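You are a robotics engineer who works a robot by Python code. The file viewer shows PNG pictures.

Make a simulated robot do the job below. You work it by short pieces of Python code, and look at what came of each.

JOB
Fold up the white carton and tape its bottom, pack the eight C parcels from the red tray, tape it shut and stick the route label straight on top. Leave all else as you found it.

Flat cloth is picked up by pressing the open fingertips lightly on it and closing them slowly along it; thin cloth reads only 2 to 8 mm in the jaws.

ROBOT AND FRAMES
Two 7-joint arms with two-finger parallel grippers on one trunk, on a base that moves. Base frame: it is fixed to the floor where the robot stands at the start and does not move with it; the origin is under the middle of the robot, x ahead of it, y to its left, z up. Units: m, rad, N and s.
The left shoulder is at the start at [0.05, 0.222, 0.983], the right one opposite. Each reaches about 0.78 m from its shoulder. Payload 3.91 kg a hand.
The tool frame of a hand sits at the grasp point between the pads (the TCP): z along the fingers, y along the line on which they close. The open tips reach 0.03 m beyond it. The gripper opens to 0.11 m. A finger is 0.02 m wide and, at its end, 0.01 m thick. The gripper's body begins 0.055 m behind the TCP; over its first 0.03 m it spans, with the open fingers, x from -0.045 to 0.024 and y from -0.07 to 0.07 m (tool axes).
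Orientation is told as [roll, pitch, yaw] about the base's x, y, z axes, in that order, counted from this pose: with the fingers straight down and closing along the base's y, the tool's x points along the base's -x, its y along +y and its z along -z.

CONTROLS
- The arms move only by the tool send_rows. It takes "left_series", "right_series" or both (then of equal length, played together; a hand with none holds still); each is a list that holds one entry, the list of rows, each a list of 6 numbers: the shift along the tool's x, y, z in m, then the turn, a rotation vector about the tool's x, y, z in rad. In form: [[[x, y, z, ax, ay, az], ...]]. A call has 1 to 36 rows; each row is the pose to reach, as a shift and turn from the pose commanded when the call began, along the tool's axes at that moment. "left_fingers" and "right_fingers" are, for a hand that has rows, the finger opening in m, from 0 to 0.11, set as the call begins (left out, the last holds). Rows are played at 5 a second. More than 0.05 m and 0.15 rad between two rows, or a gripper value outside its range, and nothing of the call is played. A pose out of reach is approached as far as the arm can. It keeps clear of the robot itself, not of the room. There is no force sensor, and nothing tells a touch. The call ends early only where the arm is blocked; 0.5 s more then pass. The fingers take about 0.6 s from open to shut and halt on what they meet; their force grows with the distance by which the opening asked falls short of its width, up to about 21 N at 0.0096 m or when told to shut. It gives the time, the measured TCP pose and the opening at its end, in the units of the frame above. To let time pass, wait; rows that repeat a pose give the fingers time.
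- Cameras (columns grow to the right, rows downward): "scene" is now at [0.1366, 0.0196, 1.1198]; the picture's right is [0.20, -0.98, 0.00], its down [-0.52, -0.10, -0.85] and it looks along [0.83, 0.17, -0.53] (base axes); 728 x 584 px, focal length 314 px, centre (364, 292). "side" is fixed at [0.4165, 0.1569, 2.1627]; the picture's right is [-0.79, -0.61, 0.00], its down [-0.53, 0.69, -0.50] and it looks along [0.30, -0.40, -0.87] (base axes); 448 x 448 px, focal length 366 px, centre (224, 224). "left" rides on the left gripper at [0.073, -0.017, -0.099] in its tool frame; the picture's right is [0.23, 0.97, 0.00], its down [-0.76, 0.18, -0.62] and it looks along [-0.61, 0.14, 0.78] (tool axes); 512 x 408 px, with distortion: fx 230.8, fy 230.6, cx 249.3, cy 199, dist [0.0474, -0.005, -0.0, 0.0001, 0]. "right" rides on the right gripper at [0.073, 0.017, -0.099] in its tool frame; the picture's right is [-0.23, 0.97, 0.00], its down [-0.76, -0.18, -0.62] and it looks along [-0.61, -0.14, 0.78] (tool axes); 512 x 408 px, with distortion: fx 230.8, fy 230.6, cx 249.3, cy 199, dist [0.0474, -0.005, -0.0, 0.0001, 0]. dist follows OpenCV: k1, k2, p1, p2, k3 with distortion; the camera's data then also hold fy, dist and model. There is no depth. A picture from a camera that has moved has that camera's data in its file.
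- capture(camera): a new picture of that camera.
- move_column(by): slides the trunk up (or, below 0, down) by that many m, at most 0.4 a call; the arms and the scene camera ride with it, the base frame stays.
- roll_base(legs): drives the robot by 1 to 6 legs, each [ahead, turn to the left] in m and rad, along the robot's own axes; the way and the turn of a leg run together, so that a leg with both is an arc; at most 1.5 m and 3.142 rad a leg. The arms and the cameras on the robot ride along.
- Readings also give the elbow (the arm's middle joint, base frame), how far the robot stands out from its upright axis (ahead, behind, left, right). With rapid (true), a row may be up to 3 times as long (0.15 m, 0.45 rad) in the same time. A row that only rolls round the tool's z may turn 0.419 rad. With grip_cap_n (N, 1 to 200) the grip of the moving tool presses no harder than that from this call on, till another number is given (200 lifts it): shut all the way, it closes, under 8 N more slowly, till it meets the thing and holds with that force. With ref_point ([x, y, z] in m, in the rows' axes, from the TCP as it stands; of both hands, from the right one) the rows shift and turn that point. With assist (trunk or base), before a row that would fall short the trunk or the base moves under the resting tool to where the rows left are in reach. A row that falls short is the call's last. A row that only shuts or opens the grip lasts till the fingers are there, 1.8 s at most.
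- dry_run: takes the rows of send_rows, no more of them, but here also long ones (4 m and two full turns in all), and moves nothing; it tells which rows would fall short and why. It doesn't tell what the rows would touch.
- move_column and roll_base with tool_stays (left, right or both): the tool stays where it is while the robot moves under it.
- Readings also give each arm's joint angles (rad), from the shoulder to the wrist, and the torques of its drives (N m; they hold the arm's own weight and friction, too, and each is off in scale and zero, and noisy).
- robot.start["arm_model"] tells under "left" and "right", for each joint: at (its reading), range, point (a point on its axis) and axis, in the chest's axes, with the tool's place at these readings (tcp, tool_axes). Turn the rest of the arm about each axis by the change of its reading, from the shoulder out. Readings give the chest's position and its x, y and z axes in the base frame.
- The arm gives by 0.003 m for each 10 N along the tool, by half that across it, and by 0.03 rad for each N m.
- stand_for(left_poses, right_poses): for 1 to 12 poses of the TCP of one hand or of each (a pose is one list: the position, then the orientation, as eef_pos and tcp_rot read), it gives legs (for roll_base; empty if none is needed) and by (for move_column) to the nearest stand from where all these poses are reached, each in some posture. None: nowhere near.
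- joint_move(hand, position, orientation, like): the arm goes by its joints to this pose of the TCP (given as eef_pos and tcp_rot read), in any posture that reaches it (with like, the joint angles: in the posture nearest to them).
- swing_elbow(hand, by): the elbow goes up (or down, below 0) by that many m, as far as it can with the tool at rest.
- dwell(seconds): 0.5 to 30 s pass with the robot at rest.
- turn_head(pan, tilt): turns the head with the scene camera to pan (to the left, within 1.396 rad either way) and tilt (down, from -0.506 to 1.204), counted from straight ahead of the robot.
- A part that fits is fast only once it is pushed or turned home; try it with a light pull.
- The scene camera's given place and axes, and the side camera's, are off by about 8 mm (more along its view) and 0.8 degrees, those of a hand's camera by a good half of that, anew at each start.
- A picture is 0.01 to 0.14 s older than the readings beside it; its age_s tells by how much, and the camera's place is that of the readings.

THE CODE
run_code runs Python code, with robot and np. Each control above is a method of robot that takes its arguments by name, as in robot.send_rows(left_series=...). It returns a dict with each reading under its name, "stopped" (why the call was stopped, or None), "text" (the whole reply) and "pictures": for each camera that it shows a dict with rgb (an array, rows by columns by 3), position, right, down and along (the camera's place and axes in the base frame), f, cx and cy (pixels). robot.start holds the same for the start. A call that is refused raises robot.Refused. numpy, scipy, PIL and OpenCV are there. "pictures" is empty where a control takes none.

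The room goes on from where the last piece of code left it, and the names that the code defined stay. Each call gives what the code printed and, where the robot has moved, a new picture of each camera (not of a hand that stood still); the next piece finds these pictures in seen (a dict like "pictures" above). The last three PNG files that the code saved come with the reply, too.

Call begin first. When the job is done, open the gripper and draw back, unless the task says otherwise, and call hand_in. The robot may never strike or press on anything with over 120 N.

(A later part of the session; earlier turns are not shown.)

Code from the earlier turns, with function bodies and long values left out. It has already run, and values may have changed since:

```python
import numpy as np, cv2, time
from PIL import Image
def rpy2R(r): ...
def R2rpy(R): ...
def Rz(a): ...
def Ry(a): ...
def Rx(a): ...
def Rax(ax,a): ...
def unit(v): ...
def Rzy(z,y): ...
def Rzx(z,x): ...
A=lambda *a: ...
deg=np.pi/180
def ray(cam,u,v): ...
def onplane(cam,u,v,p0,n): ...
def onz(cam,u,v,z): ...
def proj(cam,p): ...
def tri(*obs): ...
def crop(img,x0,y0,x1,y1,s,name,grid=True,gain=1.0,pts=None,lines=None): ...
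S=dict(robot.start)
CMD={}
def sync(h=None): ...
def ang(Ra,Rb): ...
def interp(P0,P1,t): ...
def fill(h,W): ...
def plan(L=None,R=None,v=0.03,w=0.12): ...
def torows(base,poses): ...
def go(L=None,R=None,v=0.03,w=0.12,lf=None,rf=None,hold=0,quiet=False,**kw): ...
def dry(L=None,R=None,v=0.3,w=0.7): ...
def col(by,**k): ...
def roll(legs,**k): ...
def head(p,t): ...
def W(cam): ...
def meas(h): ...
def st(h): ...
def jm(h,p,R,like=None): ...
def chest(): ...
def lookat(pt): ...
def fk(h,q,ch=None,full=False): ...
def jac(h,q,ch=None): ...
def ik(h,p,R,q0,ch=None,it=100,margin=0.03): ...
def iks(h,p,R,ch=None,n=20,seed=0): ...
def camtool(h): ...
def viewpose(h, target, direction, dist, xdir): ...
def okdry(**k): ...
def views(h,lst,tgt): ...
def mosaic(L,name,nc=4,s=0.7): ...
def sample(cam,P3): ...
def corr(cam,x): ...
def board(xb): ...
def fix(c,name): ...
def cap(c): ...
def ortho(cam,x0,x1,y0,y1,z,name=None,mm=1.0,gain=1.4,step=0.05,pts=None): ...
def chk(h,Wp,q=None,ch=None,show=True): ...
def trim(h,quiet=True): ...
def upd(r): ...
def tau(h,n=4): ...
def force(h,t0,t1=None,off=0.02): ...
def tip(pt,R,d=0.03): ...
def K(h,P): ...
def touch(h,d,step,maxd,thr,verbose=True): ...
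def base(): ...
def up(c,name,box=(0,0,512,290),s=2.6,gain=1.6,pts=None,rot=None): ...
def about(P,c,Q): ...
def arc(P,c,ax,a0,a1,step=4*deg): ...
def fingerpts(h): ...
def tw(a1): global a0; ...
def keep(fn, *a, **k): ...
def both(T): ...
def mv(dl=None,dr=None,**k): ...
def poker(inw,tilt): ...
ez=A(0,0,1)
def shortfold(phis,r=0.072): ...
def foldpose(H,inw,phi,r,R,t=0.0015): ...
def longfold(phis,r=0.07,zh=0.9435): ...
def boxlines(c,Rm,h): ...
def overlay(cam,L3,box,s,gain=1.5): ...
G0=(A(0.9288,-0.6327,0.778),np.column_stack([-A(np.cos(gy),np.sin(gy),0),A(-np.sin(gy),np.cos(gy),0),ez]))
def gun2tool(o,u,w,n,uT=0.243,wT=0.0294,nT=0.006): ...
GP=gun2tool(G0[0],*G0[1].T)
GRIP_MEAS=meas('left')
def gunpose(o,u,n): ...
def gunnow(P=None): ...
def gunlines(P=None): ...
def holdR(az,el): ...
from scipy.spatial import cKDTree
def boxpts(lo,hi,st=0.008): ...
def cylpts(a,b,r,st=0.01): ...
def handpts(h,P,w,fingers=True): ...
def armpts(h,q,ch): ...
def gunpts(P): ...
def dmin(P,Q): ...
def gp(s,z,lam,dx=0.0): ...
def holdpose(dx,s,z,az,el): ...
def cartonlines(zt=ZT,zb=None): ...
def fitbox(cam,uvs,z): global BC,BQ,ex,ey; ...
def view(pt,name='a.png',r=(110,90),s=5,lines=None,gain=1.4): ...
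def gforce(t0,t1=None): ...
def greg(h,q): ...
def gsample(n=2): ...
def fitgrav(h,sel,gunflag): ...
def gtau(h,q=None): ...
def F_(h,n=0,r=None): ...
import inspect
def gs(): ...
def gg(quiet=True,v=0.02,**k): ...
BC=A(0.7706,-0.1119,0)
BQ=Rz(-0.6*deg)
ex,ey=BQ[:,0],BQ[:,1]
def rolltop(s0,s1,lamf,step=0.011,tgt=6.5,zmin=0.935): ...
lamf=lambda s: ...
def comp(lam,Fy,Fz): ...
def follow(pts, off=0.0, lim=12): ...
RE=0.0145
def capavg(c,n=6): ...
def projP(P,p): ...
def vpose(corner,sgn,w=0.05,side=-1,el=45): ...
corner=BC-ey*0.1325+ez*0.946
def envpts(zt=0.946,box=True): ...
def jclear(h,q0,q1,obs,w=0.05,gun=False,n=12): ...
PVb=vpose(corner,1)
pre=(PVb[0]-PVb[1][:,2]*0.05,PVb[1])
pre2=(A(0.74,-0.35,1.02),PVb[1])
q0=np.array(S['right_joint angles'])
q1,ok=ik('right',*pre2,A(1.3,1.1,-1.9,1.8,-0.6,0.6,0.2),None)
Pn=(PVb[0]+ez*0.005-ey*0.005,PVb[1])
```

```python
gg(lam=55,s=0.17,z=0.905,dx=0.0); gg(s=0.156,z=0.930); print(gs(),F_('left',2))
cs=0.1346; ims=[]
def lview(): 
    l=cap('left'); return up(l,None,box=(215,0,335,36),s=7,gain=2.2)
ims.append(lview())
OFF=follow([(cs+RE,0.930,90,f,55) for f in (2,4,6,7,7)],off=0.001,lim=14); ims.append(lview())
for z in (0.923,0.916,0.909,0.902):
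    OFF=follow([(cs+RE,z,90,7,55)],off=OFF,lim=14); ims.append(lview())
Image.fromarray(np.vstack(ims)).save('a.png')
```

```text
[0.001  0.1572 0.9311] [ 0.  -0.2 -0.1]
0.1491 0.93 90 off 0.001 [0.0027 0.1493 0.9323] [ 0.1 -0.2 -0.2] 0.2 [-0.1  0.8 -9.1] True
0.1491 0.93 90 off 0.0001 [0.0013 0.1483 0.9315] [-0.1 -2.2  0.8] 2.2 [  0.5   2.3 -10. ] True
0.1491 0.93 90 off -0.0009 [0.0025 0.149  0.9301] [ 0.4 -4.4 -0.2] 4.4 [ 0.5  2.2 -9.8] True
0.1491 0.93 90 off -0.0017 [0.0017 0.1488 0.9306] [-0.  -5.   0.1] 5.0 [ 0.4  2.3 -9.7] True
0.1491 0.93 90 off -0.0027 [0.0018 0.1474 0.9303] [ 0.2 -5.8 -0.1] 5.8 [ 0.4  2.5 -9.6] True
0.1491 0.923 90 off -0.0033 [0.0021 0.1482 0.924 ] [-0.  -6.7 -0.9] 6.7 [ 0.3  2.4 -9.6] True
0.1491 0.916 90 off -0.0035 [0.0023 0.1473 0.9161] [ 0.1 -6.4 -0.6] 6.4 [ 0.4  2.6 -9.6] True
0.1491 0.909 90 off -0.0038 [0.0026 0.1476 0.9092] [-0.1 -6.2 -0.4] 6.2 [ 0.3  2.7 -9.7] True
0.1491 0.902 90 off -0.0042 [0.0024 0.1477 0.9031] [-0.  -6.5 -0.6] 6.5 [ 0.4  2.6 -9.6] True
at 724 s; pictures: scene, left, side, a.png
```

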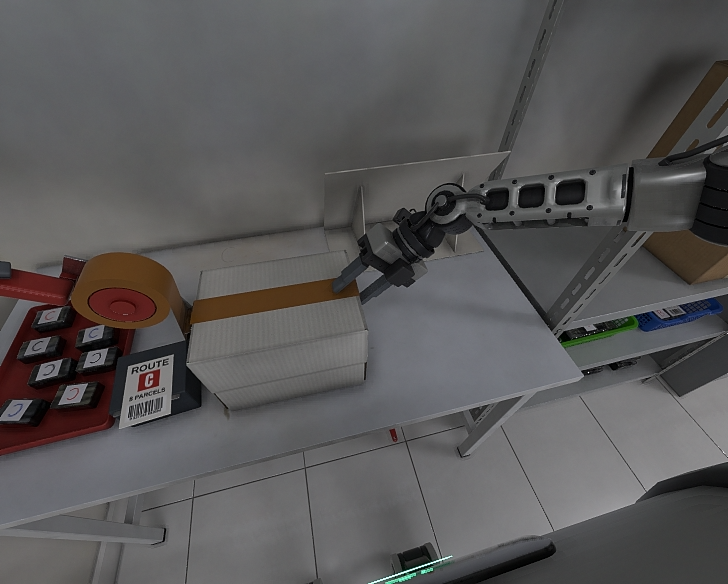

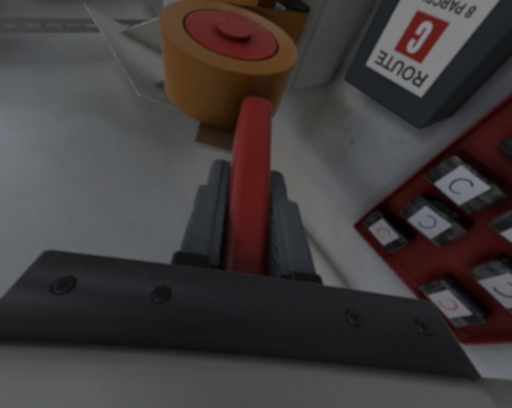

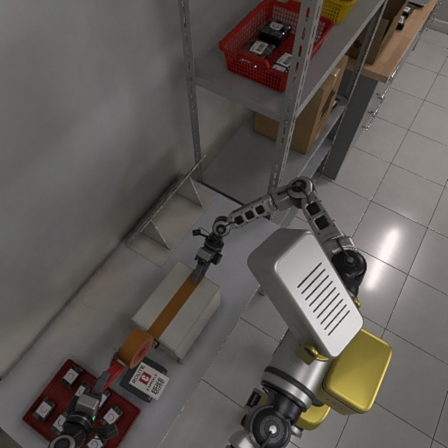

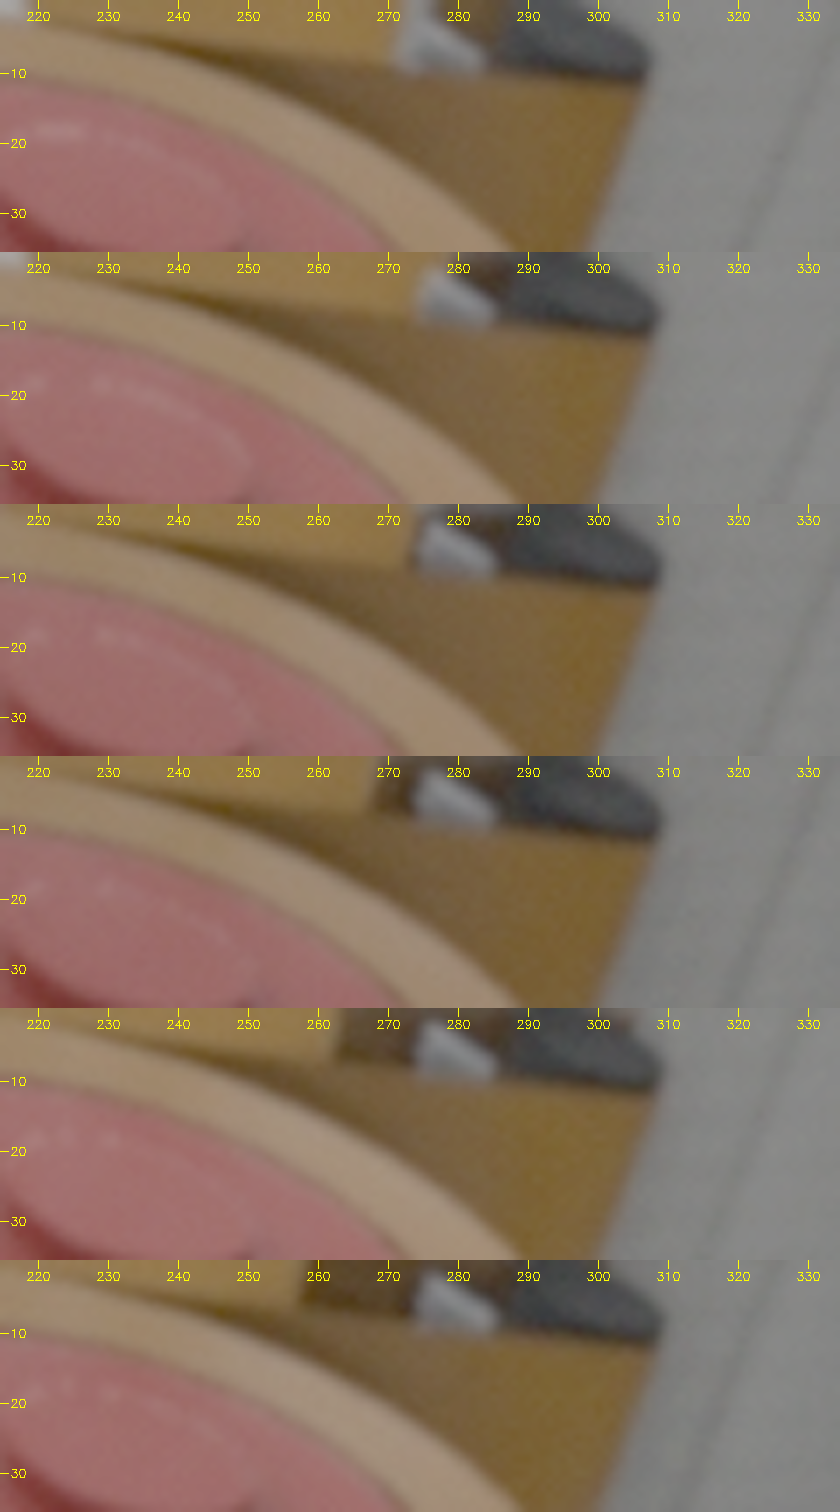

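```python
ims=[]
OFF=follow([(cs+RE,0.898,90,7,55)],off=OFF,lim=14)
for lam in (50,45,41,37,33,29):
    bo=max(RE,0.0233*np.cos(lam*deg)-0.0125*np.sin(lam*deg)+0.002)
    OFF=follow([(cs+bo,0.898,90,5,lam)],off=OFF,lim=11); ims.append(lview())
    if np.linalg.norm(F_('left'))>10: break
Image.fromarray(np.vstack(ims)).save('a.png')
sd=cap('side'); uv=proj(sd,BC+ez*0.9+ey*0.13); crop(sd,int(uv[0]-40),int(uv[1]-40),int(uv[0]+40),int(uv[1]+40),11,'c.png',gain=1.5);
```

```text
0.1491 0.898 90 off -0.0044 [0.003  0.1481 0.8992] [-0.  -5.8 -0.2] 5.8 [ 0.3  2.8 -9.8] True
0.1491 0.898 90 off -0.0051 [0.0014 0.1468 0.898 ] [ 0.  -5.1  0.6] 5.1 [ 0.3  2.7 -9.8] True
0.1491 0.898 90 off -0.005 [0.0016 0.1467 0.8965] [ 0.2 -5.   0.1] 5.0 [ 0.2  2.7 -9.8] True
0.1491 0.898 90 off -0.005 [0.0013 0.1466 0.8985] [-0.2 -5.7 -0.8] 5.7 [ 0.4  2.8 -9.6] True
0.1491 0.898 90 off -0.0045 [0.0035 0.1474 0.8992] [ 0.1 -7.4 -2.2] 7.4 [ 0.1  3.1 -9.3] True
0.1493 0.898 90 off -0.0026 [0.002  0.1492 0.9012] [-0.1 -6.5 -2. ] 6.5 [ 0.1  2.9 -9.4] True
0.1509 0.898 90 off -0.0014 [0.0024 0.1496 0.9005] [-0.5 -5.1 -0.6] 5.1 [ 0.5  3.2 -9.9] True
at 733 s; pictures: scene, left, side, a.png, c.png
```

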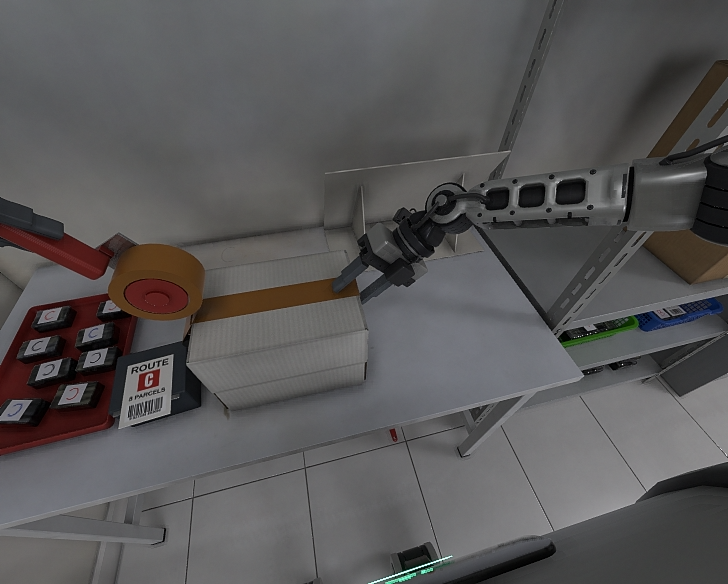

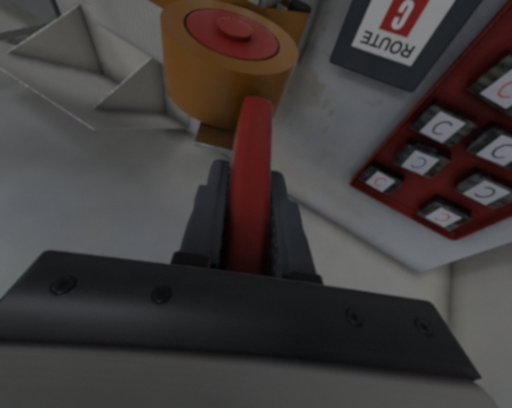

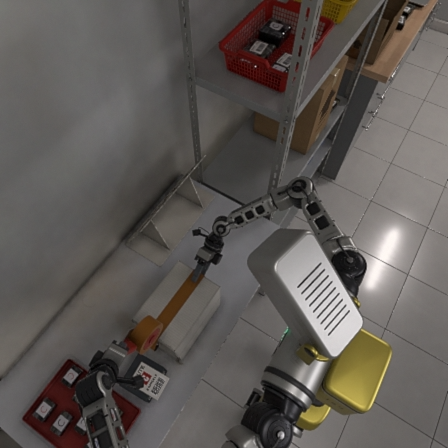

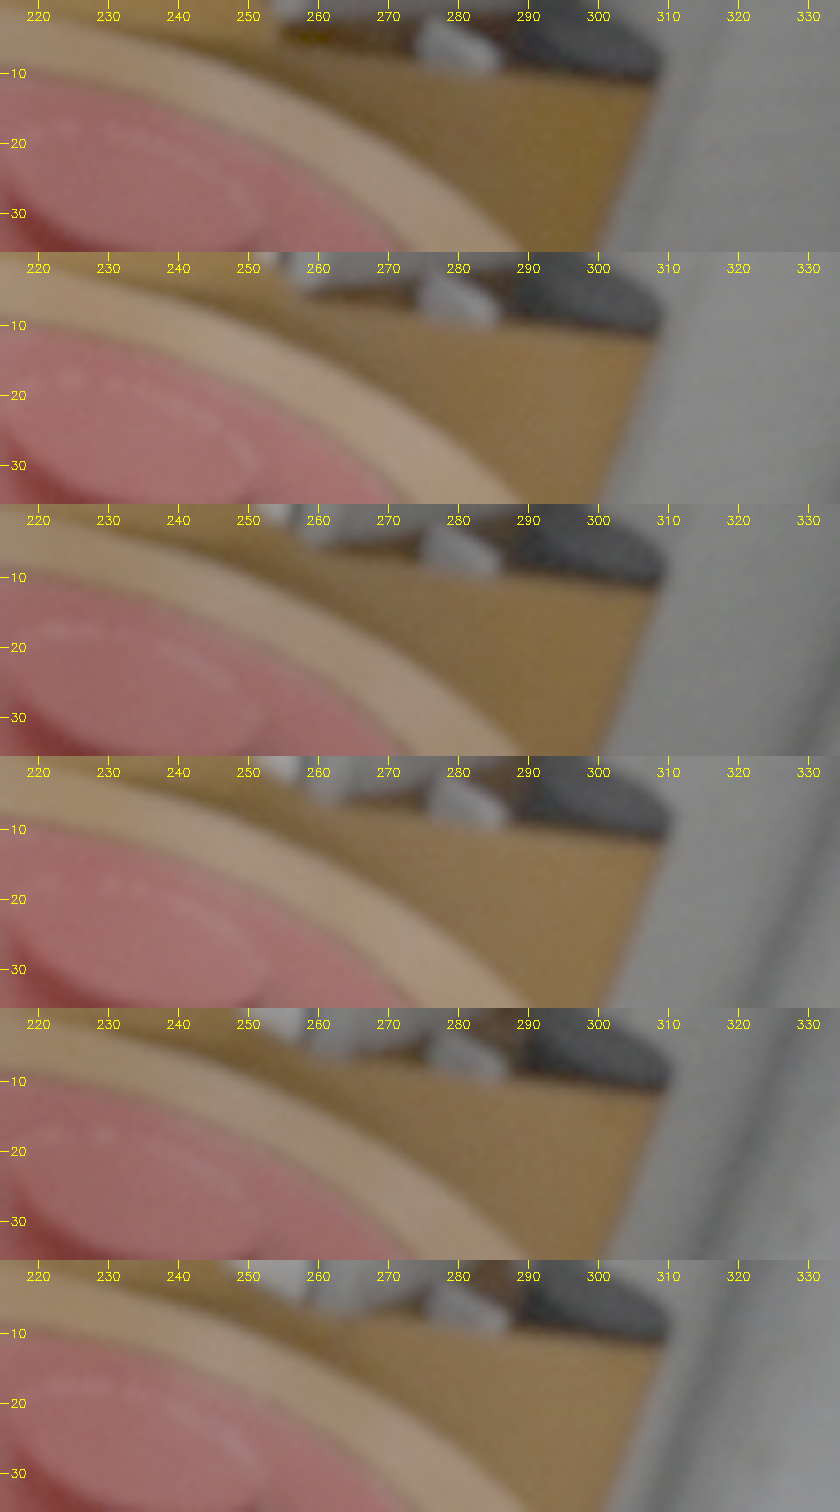

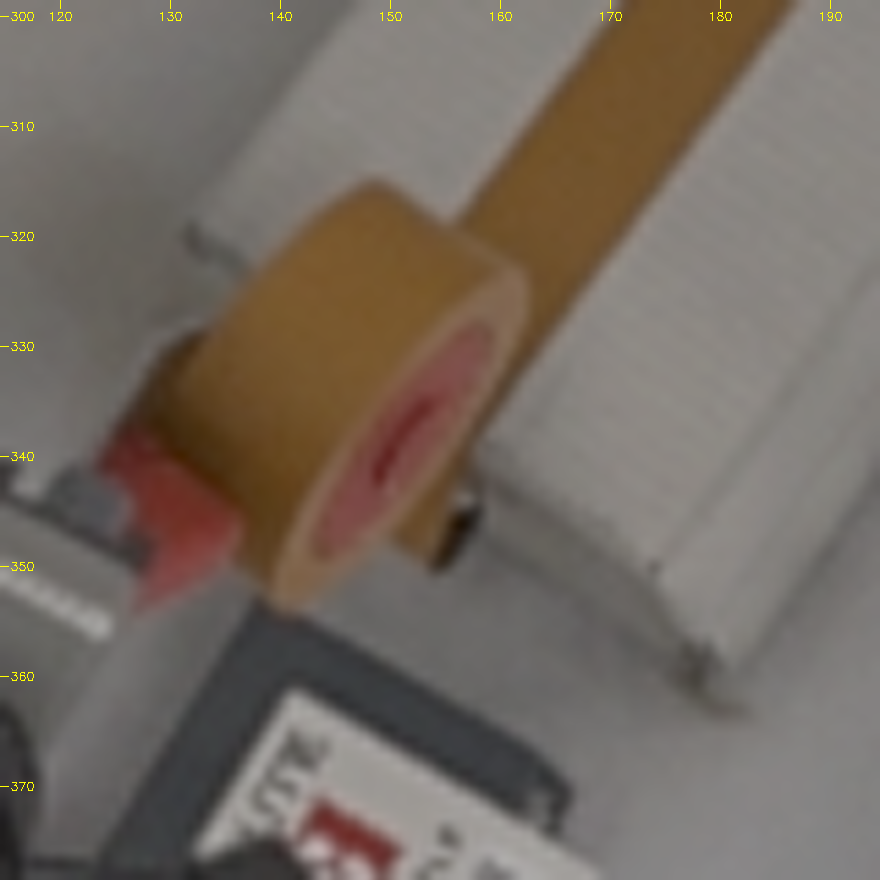

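```python
gg(s=0.156,z=0.898,lam=32,v=0.01); print(gs(),F_('left',2)); ims=[lview()]
gg(s=0.165,z=0.898,lam=36,v=0.01); print(gs(),F_('left',2)); ims.append(lview())
gg(s=0.178,z=0.900,lam=42,v=0.01); print(gs(),F_('left',2)); ims.append(lview())
Image.fromarray(np.vstack(ims)).save('a.png')
sd=cap('side'); uv=proj(sd,BC+ez*0.9+ey*0.13); crop(sd,int(uv[0]-25),int(uv[1]-25),int(uv[0]+25),int(uv[1]+25),16,'c.png',gain=1.7);
sc,im=view(BC+ez*0.91+ey*0.15,'b.png',r=(45,45),s=10,lines=None,gain=1.8)
```

```text
[0.0008 0.1536 0.8997] [ 0.  -0.1 -0.1]
[0.0008 0.1656 0.8991] [-0.  -0.1  0. ]
[0.0015 0.1771 0.9026] [ 0.  -0.5 -0.4]
at 739 s; pictures: scene, left, side, a.png, c.png, b.png
```

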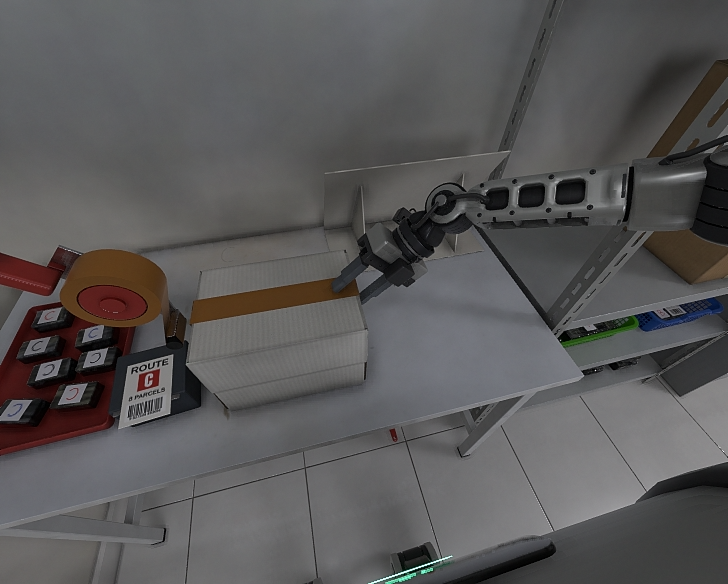

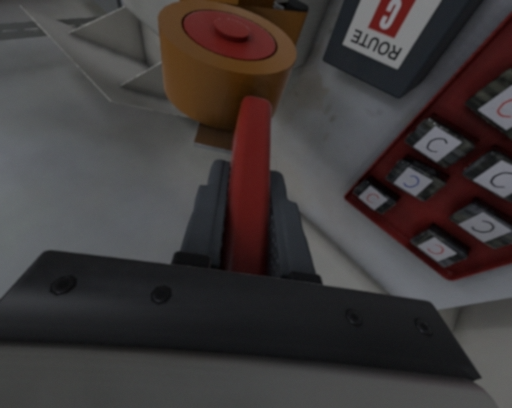

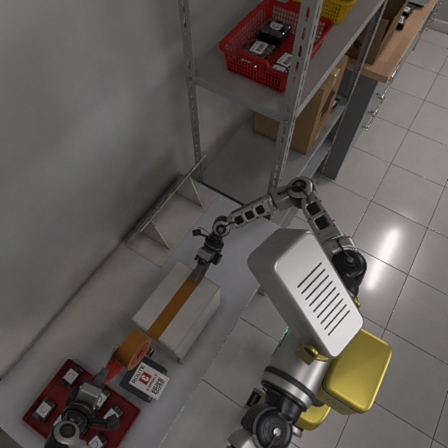

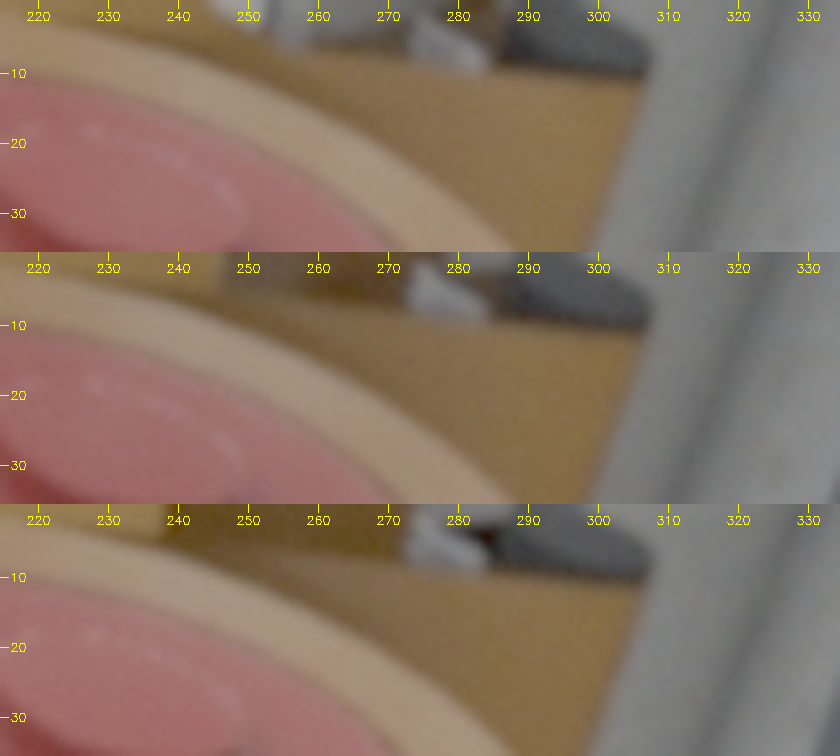

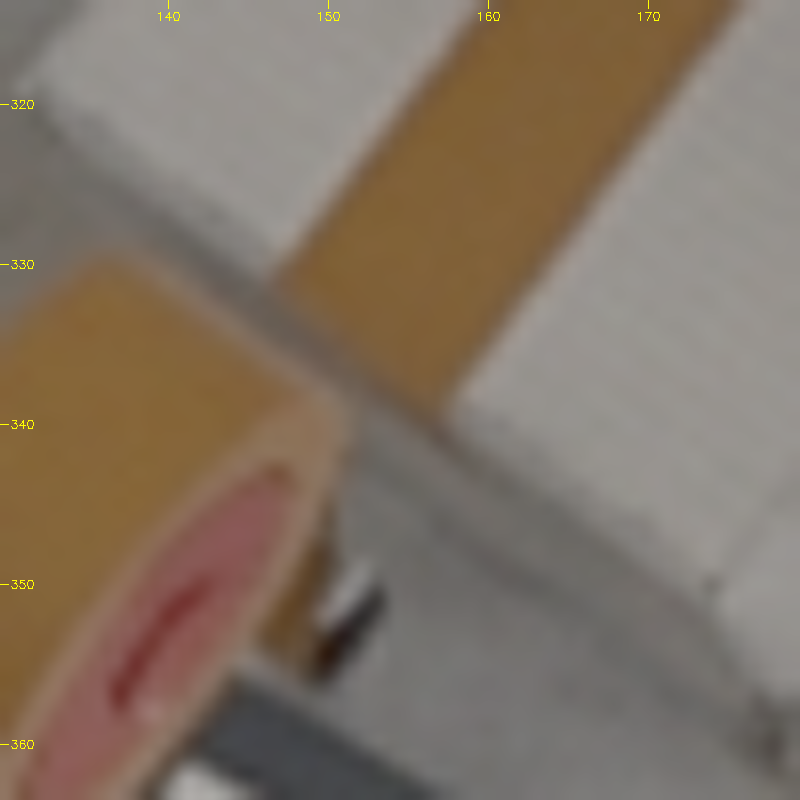

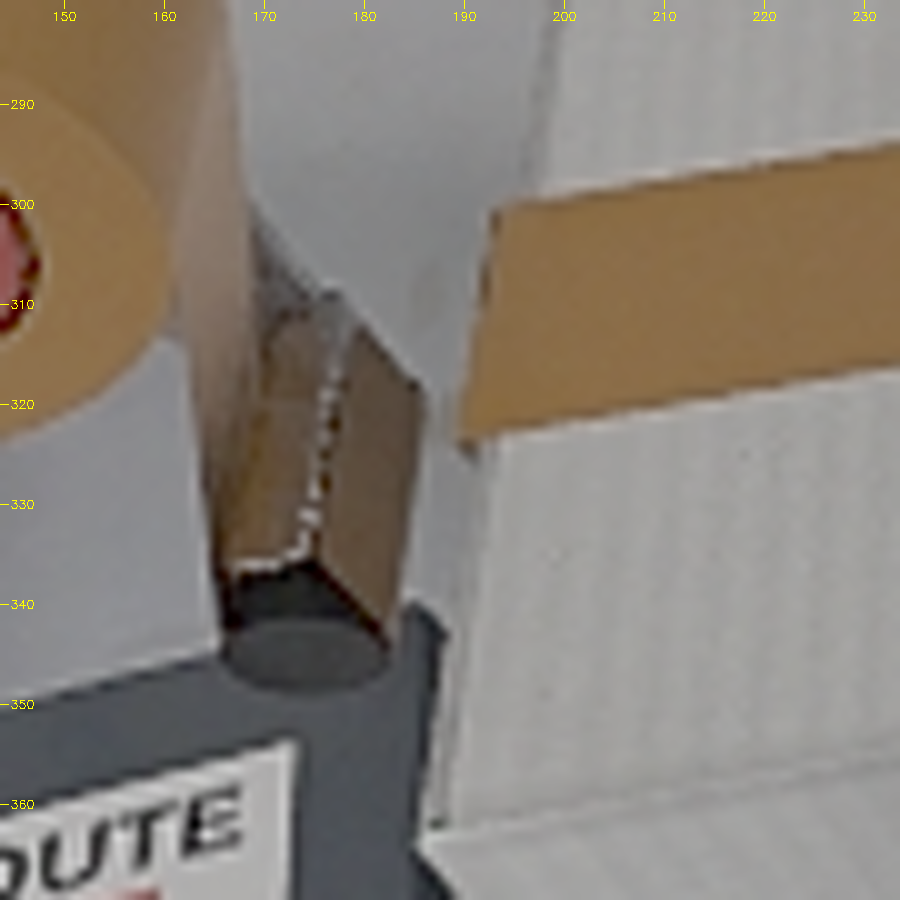

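```python
P=gp(0.21,0.915,58,-0.07)
if okdry(L=[gp(0.21,0.915,50,0),P]): go(L=[gp(0.21,0.915,50,0),P],v=0.02,quiet=True)
go(R=(PVb[0]-PVb[1][:,2]*0.012,None),v=0.01,quiet=True); go(R=pre2,v=0.02,quiet=True)
l=capavg('left',3); up(l,'a.png',box=(150,0,380,130),s=5,gain=1.8)
for z in (0.946,0.90,0.89,0.838): print(z,[proj(l,BC+ey*0.1325+ez*z+ex*d).round(0) for d in (-0.024,0.024)])
```

```text
0.946 [array([228.,  41.]), array([224.,  75.])]
0.9 [array([257.,  41.]), array([250.,  74.])]
0.89 [array([263.,  41.]), array([255.,  73.])]
0.838 [array([290.,  40.]), array([280.,  71.])]
at 743 s; pictures: scene, right, left, side, a.png
```

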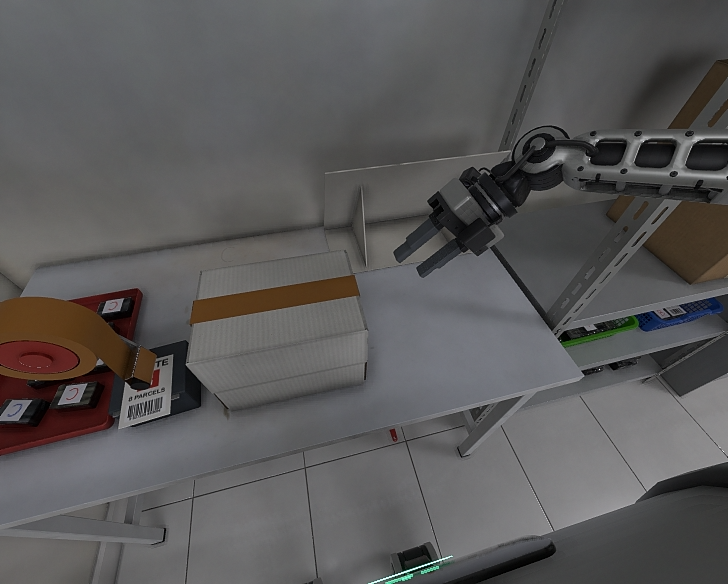

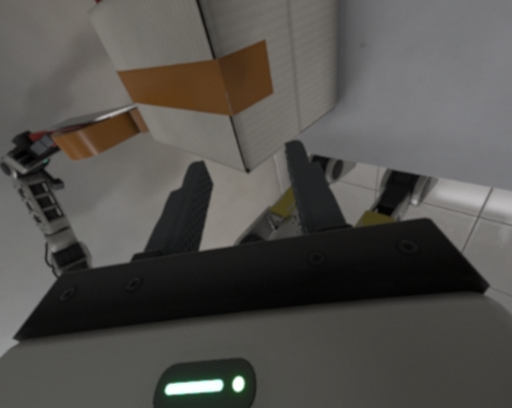

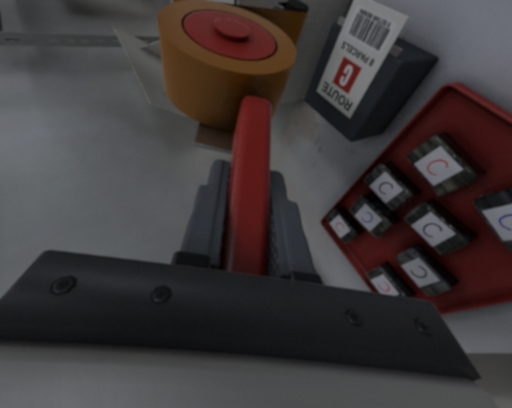

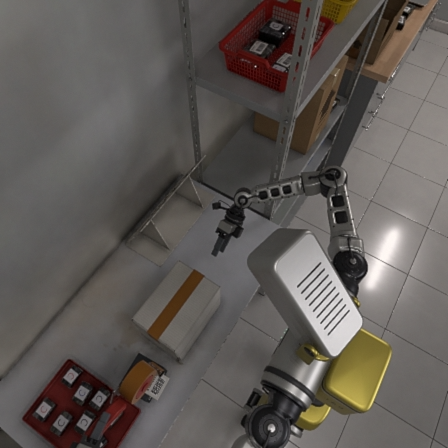

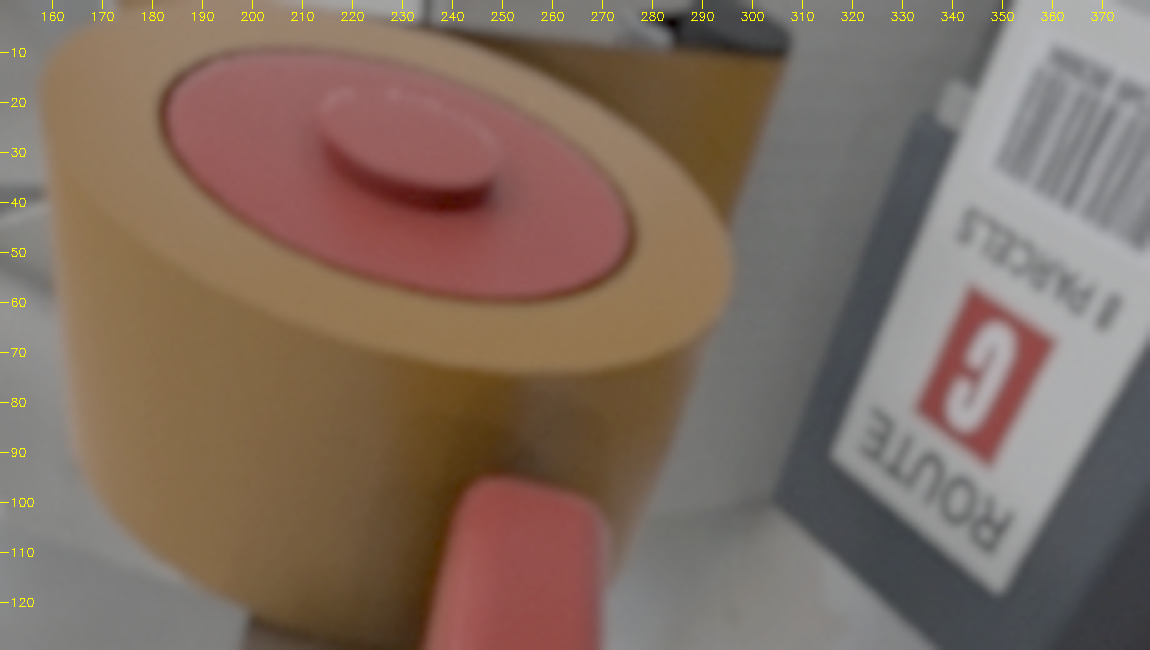

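```python
P=gp(0.20,1.01,62,-0.06)
if okdry(L=P): go(L=P,v=0.02,quiet=True)
l=capavg('left',3); pts=[BC+ey*0.1325+ez*z+ex*d for z in (0.946,0.896) for d in (-0.024,0.024)]
up(l,'a.png',box=(250,0,420,130),s=6,gain=1.8)
for z in (0.946,0.90,0.89,0.838): print(z,[proj(l,BC+ey*0.1325+ez*z+ex*d).round(0) for d in (-0.024,0.024)])
```

```text
0.946 [array([293.,  41.]), array([282.,  73.])]
0.9 [array([317.,  41.]), array([304.,  72.])]
0.89 [array([322.,  41.]), array([308.,  72.])]
0.838 [array([346.,  42.]), array([331.,  71.])]
at 746 s; pictures: scene, left, side, a.png
```

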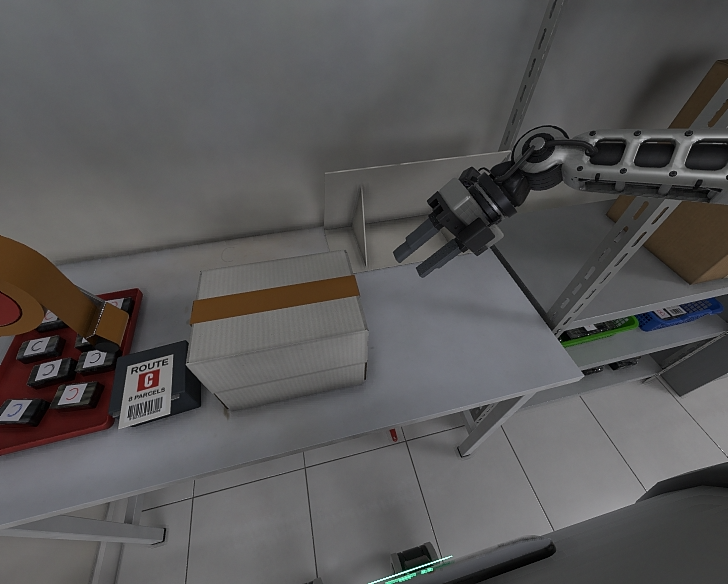

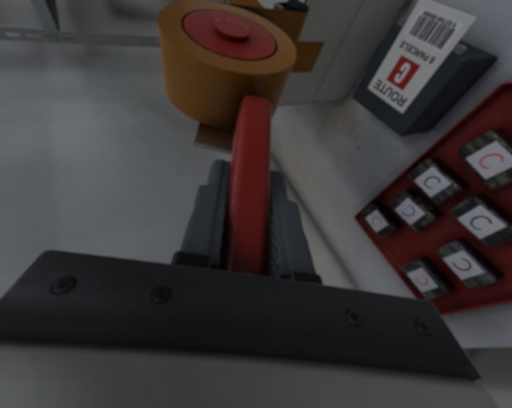

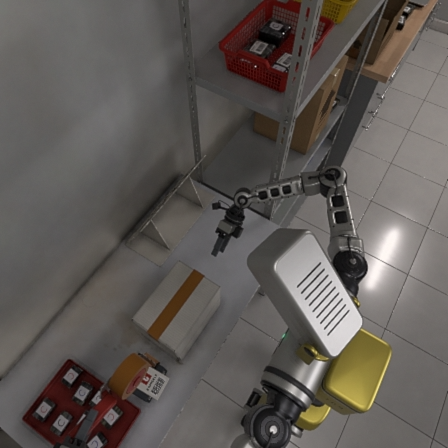

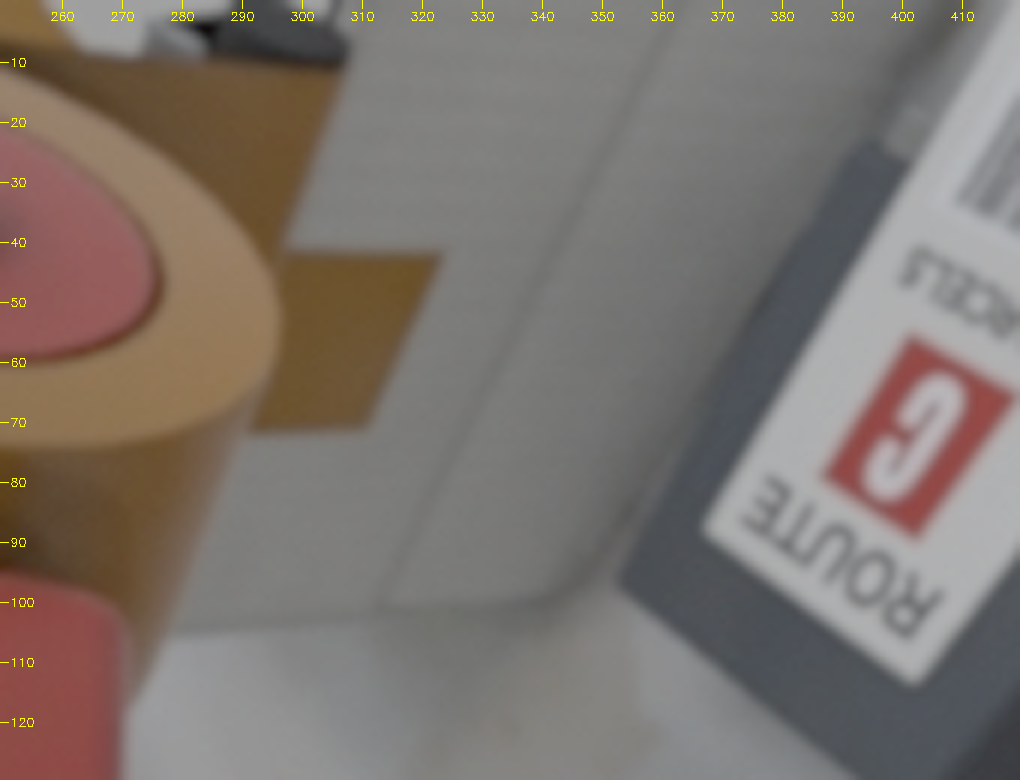

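```python
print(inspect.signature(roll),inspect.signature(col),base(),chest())
roll([[-0.30,0]]); b=base(); print(b,st('left'),st('right'))
B0=A(b[0],b[1],0)
PLt=gunpose(B0+A(0.48,0.146,0.90),ez,A(-1,0,0))
PRt=(B0+A(0.42,-0.26,1.0),Rzx(unit(A(0.6,0.3,-0.75)),A(0.8,0,0.6)))
print(okdry(L=PLt),okdry(R=PRt)); chk('left',[PLt]); chk('right',[PRt]); print(CMD['right'][1].round(2))
```

```text
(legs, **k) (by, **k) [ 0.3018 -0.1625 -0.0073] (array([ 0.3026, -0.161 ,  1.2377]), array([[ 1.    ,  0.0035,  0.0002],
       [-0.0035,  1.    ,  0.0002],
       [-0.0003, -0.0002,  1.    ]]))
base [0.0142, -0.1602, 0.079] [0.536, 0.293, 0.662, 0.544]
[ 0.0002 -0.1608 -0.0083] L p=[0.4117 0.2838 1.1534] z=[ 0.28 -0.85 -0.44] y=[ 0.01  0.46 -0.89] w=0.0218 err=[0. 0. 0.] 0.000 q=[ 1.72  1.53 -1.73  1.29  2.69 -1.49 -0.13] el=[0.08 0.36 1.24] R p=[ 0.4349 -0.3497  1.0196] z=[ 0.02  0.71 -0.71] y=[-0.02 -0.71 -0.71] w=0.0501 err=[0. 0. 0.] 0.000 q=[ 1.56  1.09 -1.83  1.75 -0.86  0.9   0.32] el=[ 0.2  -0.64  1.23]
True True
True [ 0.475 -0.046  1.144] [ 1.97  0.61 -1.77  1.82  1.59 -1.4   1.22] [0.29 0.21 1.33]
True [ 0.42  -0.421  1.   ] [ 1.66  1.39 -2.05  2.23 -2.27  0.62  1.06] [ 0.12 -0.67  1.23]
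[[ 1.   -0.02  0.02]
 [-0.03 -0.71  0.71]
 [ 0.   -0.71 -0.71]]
at 748 s; pictures: scene, right, left, side
```

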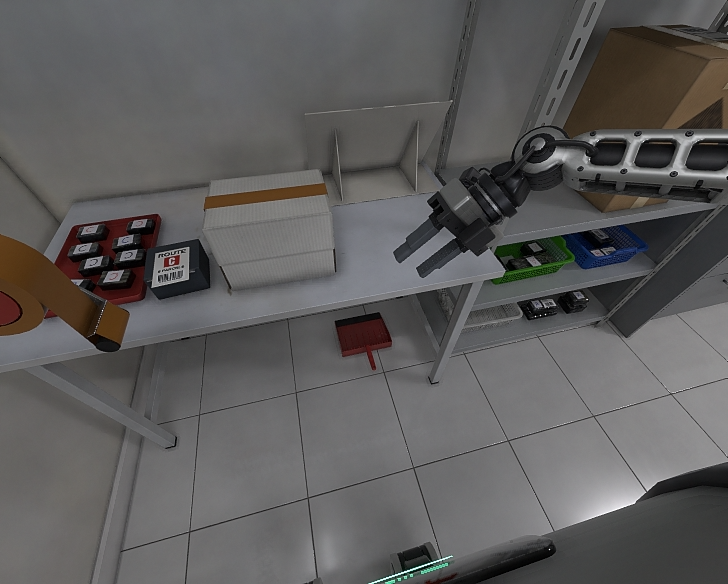

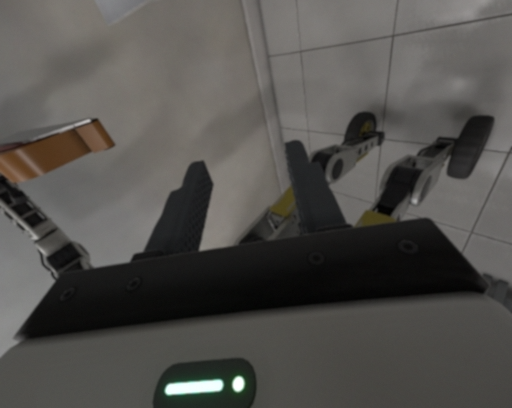

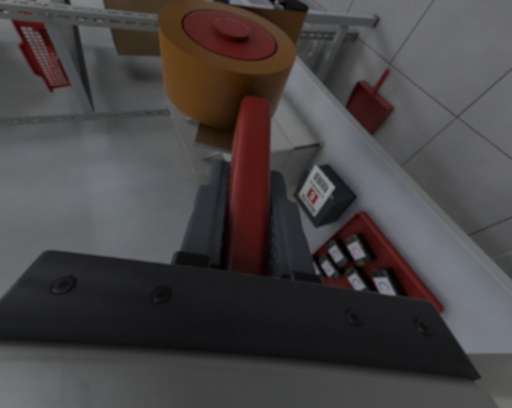

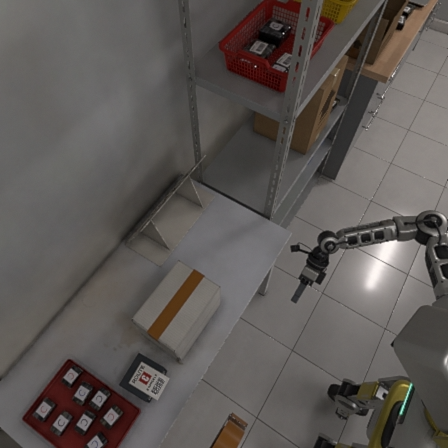

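```python
qh=np.array(robot.start['right_joint angles']); print(qh,robot.start['right_eef_pos'],robot.start['right_elbow'])
Ph=fk('right',qh,None); print(Ph[0],Ph[1].round(2),fk('right',qh,None,True)[2].round(2) if hasattr(fk('right',qh,None,True)[2],'round') else [np.round(x,2) for x in fk('right',qh,None,True)[2]])
q0=np.array(S['right_joint angles'])
PL_=meas('left'); obs=np.vstack([envpts(),gunpts(PL_),handpts('left',PL_,0.022),armpts('left',np.array(S['left_joint angles']),None)])
print(jclear('right',q0,qh,obs))
```

```text
[ 1.895  0.607 -1.237  1.756 -1.178  2.011 -1.857] [0.3799, -0.1348, 1.0096] [0.2897, -0.3754, 1.0724]
[ 0.3776 -0.2972  1.2647] [[-1.    0.01 -0.  ]
 [ 0.01  1.   -0.  ]
 [ 0.   -0.   -1.  ]] [[ 0.05 -0.32  1.24]
 [ 0.05 -0.38  1.24]
 [ 0.12 -0.43  1.26]
 [ 0.29 -0.54  1.33]
 [ 0.33 -0.47  1.37]
 [ 0.38 -0.3   1.45]
 [ 0.38 -0.3   1.4 ]]
[0.245, 0.244, 0.243, 0.25, 0.262, 0.278, 0.294, 0.313, 0.334, 0.357, 0.364, 0.367]
at 748 s; pictures: none, as the robot has not moved
```

```python
PRt=(B0+A(0.42,-0.30,0.93),Rzx(unit(A(0.8,0.0,-0.6)),A(0.6,0,0.8)))
sol=iks('right',*PRt,None,30)
print(type(sol),len(sol))
for q in sol:
    q=q if not isinstance(q,tuple) else q[0]
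    el=fk('right',q,None,True)[2][3]; print(np.round(q,2),(el-B0).round(2),min(jclear('right',q0,q,obs,n=6)))
```

```text
<class 'list'> 15
[-0.03 -0.37  0.55  2.19  0.27 -1.22  2.44] [ 0.06 -0.12  0.96] 0.208
[ 0.18  1.24 -0.8   2.19 -0.02 -0.85 -1.79] [ 0.08 -0.5   1.13] 0.184
[-0.27  0.43  0.06  2.19  0.26 -0.97 -2.91] [-0.01 -0.35  0.97] 0.184
[-0.25  0.82 -0.17  2.19  0.16 -0.89 -2.43] [ 0.01 -0.44  1.03] 0.169
[-0.02  1.15 -0.55  2.19  0.03 -0.85 -1.95] [ 0.06 -0.49  1.11] 0.181
[ 0.82  1.32 -1.53  2.19 -0.09 -0.86 -1.52] [ 0.11 -0.51  1.17] 0.193
[-0.01  1.16 -0.58  2.19  0.03 -0.85 -1.93] [ 0.06 -0.49  1.11] 0.181
[-0.03  1.15 -0.55  2.19  0.03 -0.85 -1.96] [ 0.06 -0.49  1.11] 0.181
[-0.27  0.46  0.05  2.19  0.26 -0.97 -2.88] [-0.01 -0.35  0.98] 0.184
[-0.21  0.93 -0.26  2.19  0.12 -0.87 -2.27] [ 0.03 -0.46  1.06] 0.17
[-0.22  0.09  0.24  2.19  0.3  -1.07  2.97] [ 0.   -0.25  0.94] 0.182
[-0.27  0.45  0.05  2.19  0.26 -0.97 -2.89] [-0.01 -0.35  0.97] 0.184
[-0.03 -0.36  0.54  2.19  0.27 -1.22  2.45] [ 0.05 -0.13  0.95] 0.207
[ 1.67  1.18 -2.51  2.19 -0.19 -0.9  -1.14] [ 0.17 -0.49  1.23] 0.201
[-0.1  -0.23  0.44  2.19  0.29 -1.18  2.6 ] [ 0.03 -0.16  0.95] 0.202
at 748 s; pictures: none, as the robot has not moved
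```

```python
PRt=(B0+A(0.44,-0.28,0.93),PRt[1]); q1,ok=ik('right',*PRt,A(-0.25,0.7,-0.1,2.1,0.16,-0.89,-2.5),None); print(ok,q1.round(2),jclear('right',q0,q1,obs))
QTUCK=q1.copy(); TUCK=(A(0.44,-0.28,0.93),PRt[1])
jm('right',*PRt,like=q1)
go(L=PLt,v=0.03,w=0.08)
print(base())
b=base(); dy=-0.616-b[1]
roll([[0,np.pi/2-b[2]]]); print(base())
```

```text
True [-0.14  0.68 -0.2   2.14  0.15 -0.96 -2.54] [0.245, 0.218, 0.204, 0.199, 0.196, 0.189, 0.174, 0.162, 0.166, 0.174, 0.201, 0.199]
R p=[ 0.4393 -0.4409  0.9313] z=[ 0.8  0.  -0.6] y=[ 0. -1. -0.] w=0.0501 err=[-0.8 -0.1  1.3] 0.004 q=[-0.12  0.75 -0.25  2.15  0.15 -0.95 -2.45] el=[ 0.04 -0.58  1.01]
L p=[ 0.4741 -0.0479  1.143 ] z=[ 0.32 -0.   -0.95] y=[-0.  1. -0.] w=0.0218 err=[-0.6 -2.3 -1.3] 0.004 q=[ 1.96  0.61 -1.77  1.83  1.58 -1.4   1.23] el=[0.29 0.21 1.33]
[-0.0003 -0.1608 -0.0083]
base [0.0119, -0.1595, 1.62] [0.5, 0.293, 0.439, 0.491]
[-0.0021 -0.1599  1.5327]
at 760 s; pictures: scene, right, left, side
```

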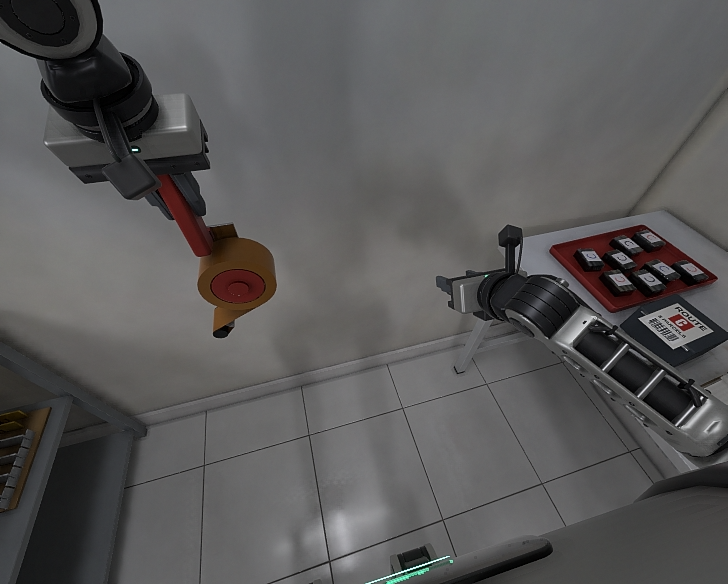

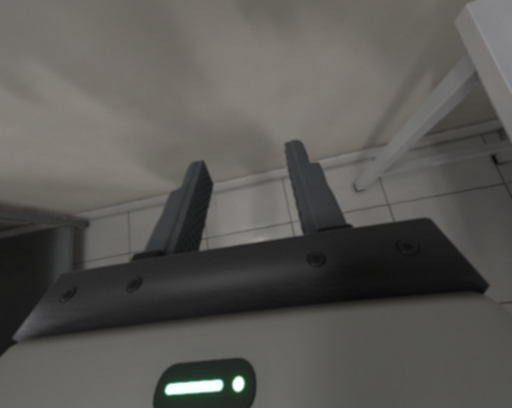

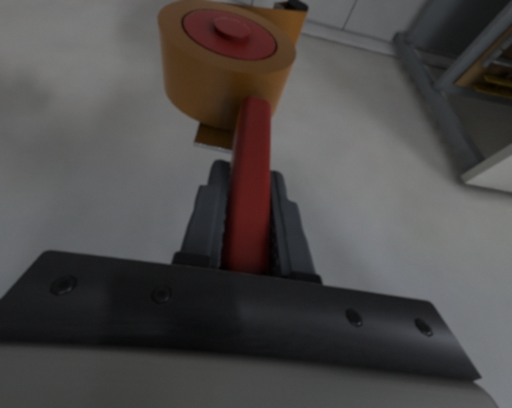

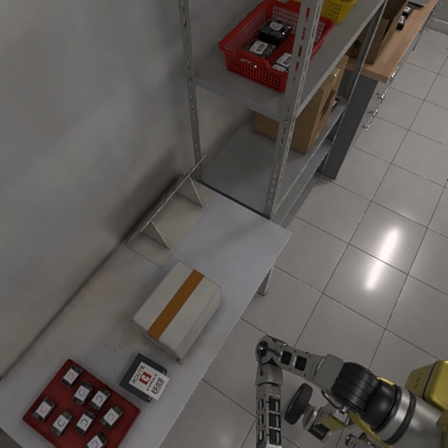

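```python
b=base(); roll([[(-0.616-b[1])/np.sin(b[2]),0]]); b=base(); roll([[0,-b[2]]]); b=base(); print(b)
B0=A(b[0],b[1],0)
print(G0,GP,GRIP_MEAS)
o_=A(0.48,-0.47,0.90)
Wp=[gunpose(o_,ez,A(-1,0,0)),gunpose(o_,ez,A(0,1,0)),gunpose(o_,ez,A(1,0,0))]
Pl=(GP[0]+A(-0.10,0,0.15+0.06),GP[1])
Wp+= [gunpose(A(0.60,-0.55,0.92),unit(A(-1,0,1)),unit(A(1,0,1))),Pl]
chk('left',Wp)
```

```text
base [0.0347, -0.6198, 1.619] [0.5, 0.293, 0.439, 0.491]
base [0.0334, -0.6233, 0.107] [0.499, 0.293, 0.439, 0.491]
[-0.0211 -0.6238  0.0197]
(array([ 0.9288, -0.6327,  0.778 ]), array([[-0.9988, -0.0488,  0.    ],
       [-0.0488,  0.9988,  0.    ],
       [-0.    ,  0.    ,  1.    ]])) (array([ 0.6847, -0.6152,  0.784 ]), array([[ 0.3086,  0.0488,  0.9499],
       [ 0.0151, -0.9988,  0.0465],
       [ 0.9511,  0.    , -0.309 ]])) (array([ 0.6833, -0.6129,  0.7835]), array([[ 0.312 ,  0.0516,  0.9487],
       [ 0.0179, -0.9987,  0.0484],
       [ 0.9499,  0.0019, -0.3125]]))
True [ 0.475 -0.501  1.144] [ 1.94  0.57 -1.76  1.72  1.59 -1.4   1.14] [ 0.27 -0.25  1.33]
True [ 0.449 -0.465  1.144] [ 1.78  0.76 -1.58  1.62  1.94 -1.46 -0.72] [ 0.25 -0.2   1.29]
True [ 0.485 -0.439  1.144] [ 1.73  0.42 -1.57  1.04  1.86 -1.96 -2.48] [ 0.3  -0.29  1.28]
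True [ 0.431 -0.519  1.097] [ 1.74  0.61 -1.67  2.03  1.23 -1.44 -1.7 ] [ 0.27 -0.24  1.28]
True [ 0.585 -0.615  0.994] [ 1.39  0.11 -1.98  1.38  0.1  -1.25 -1.19] [ 0.32 -0.38  1.18]
at 767 s; pictures: scene, right, left, side
```

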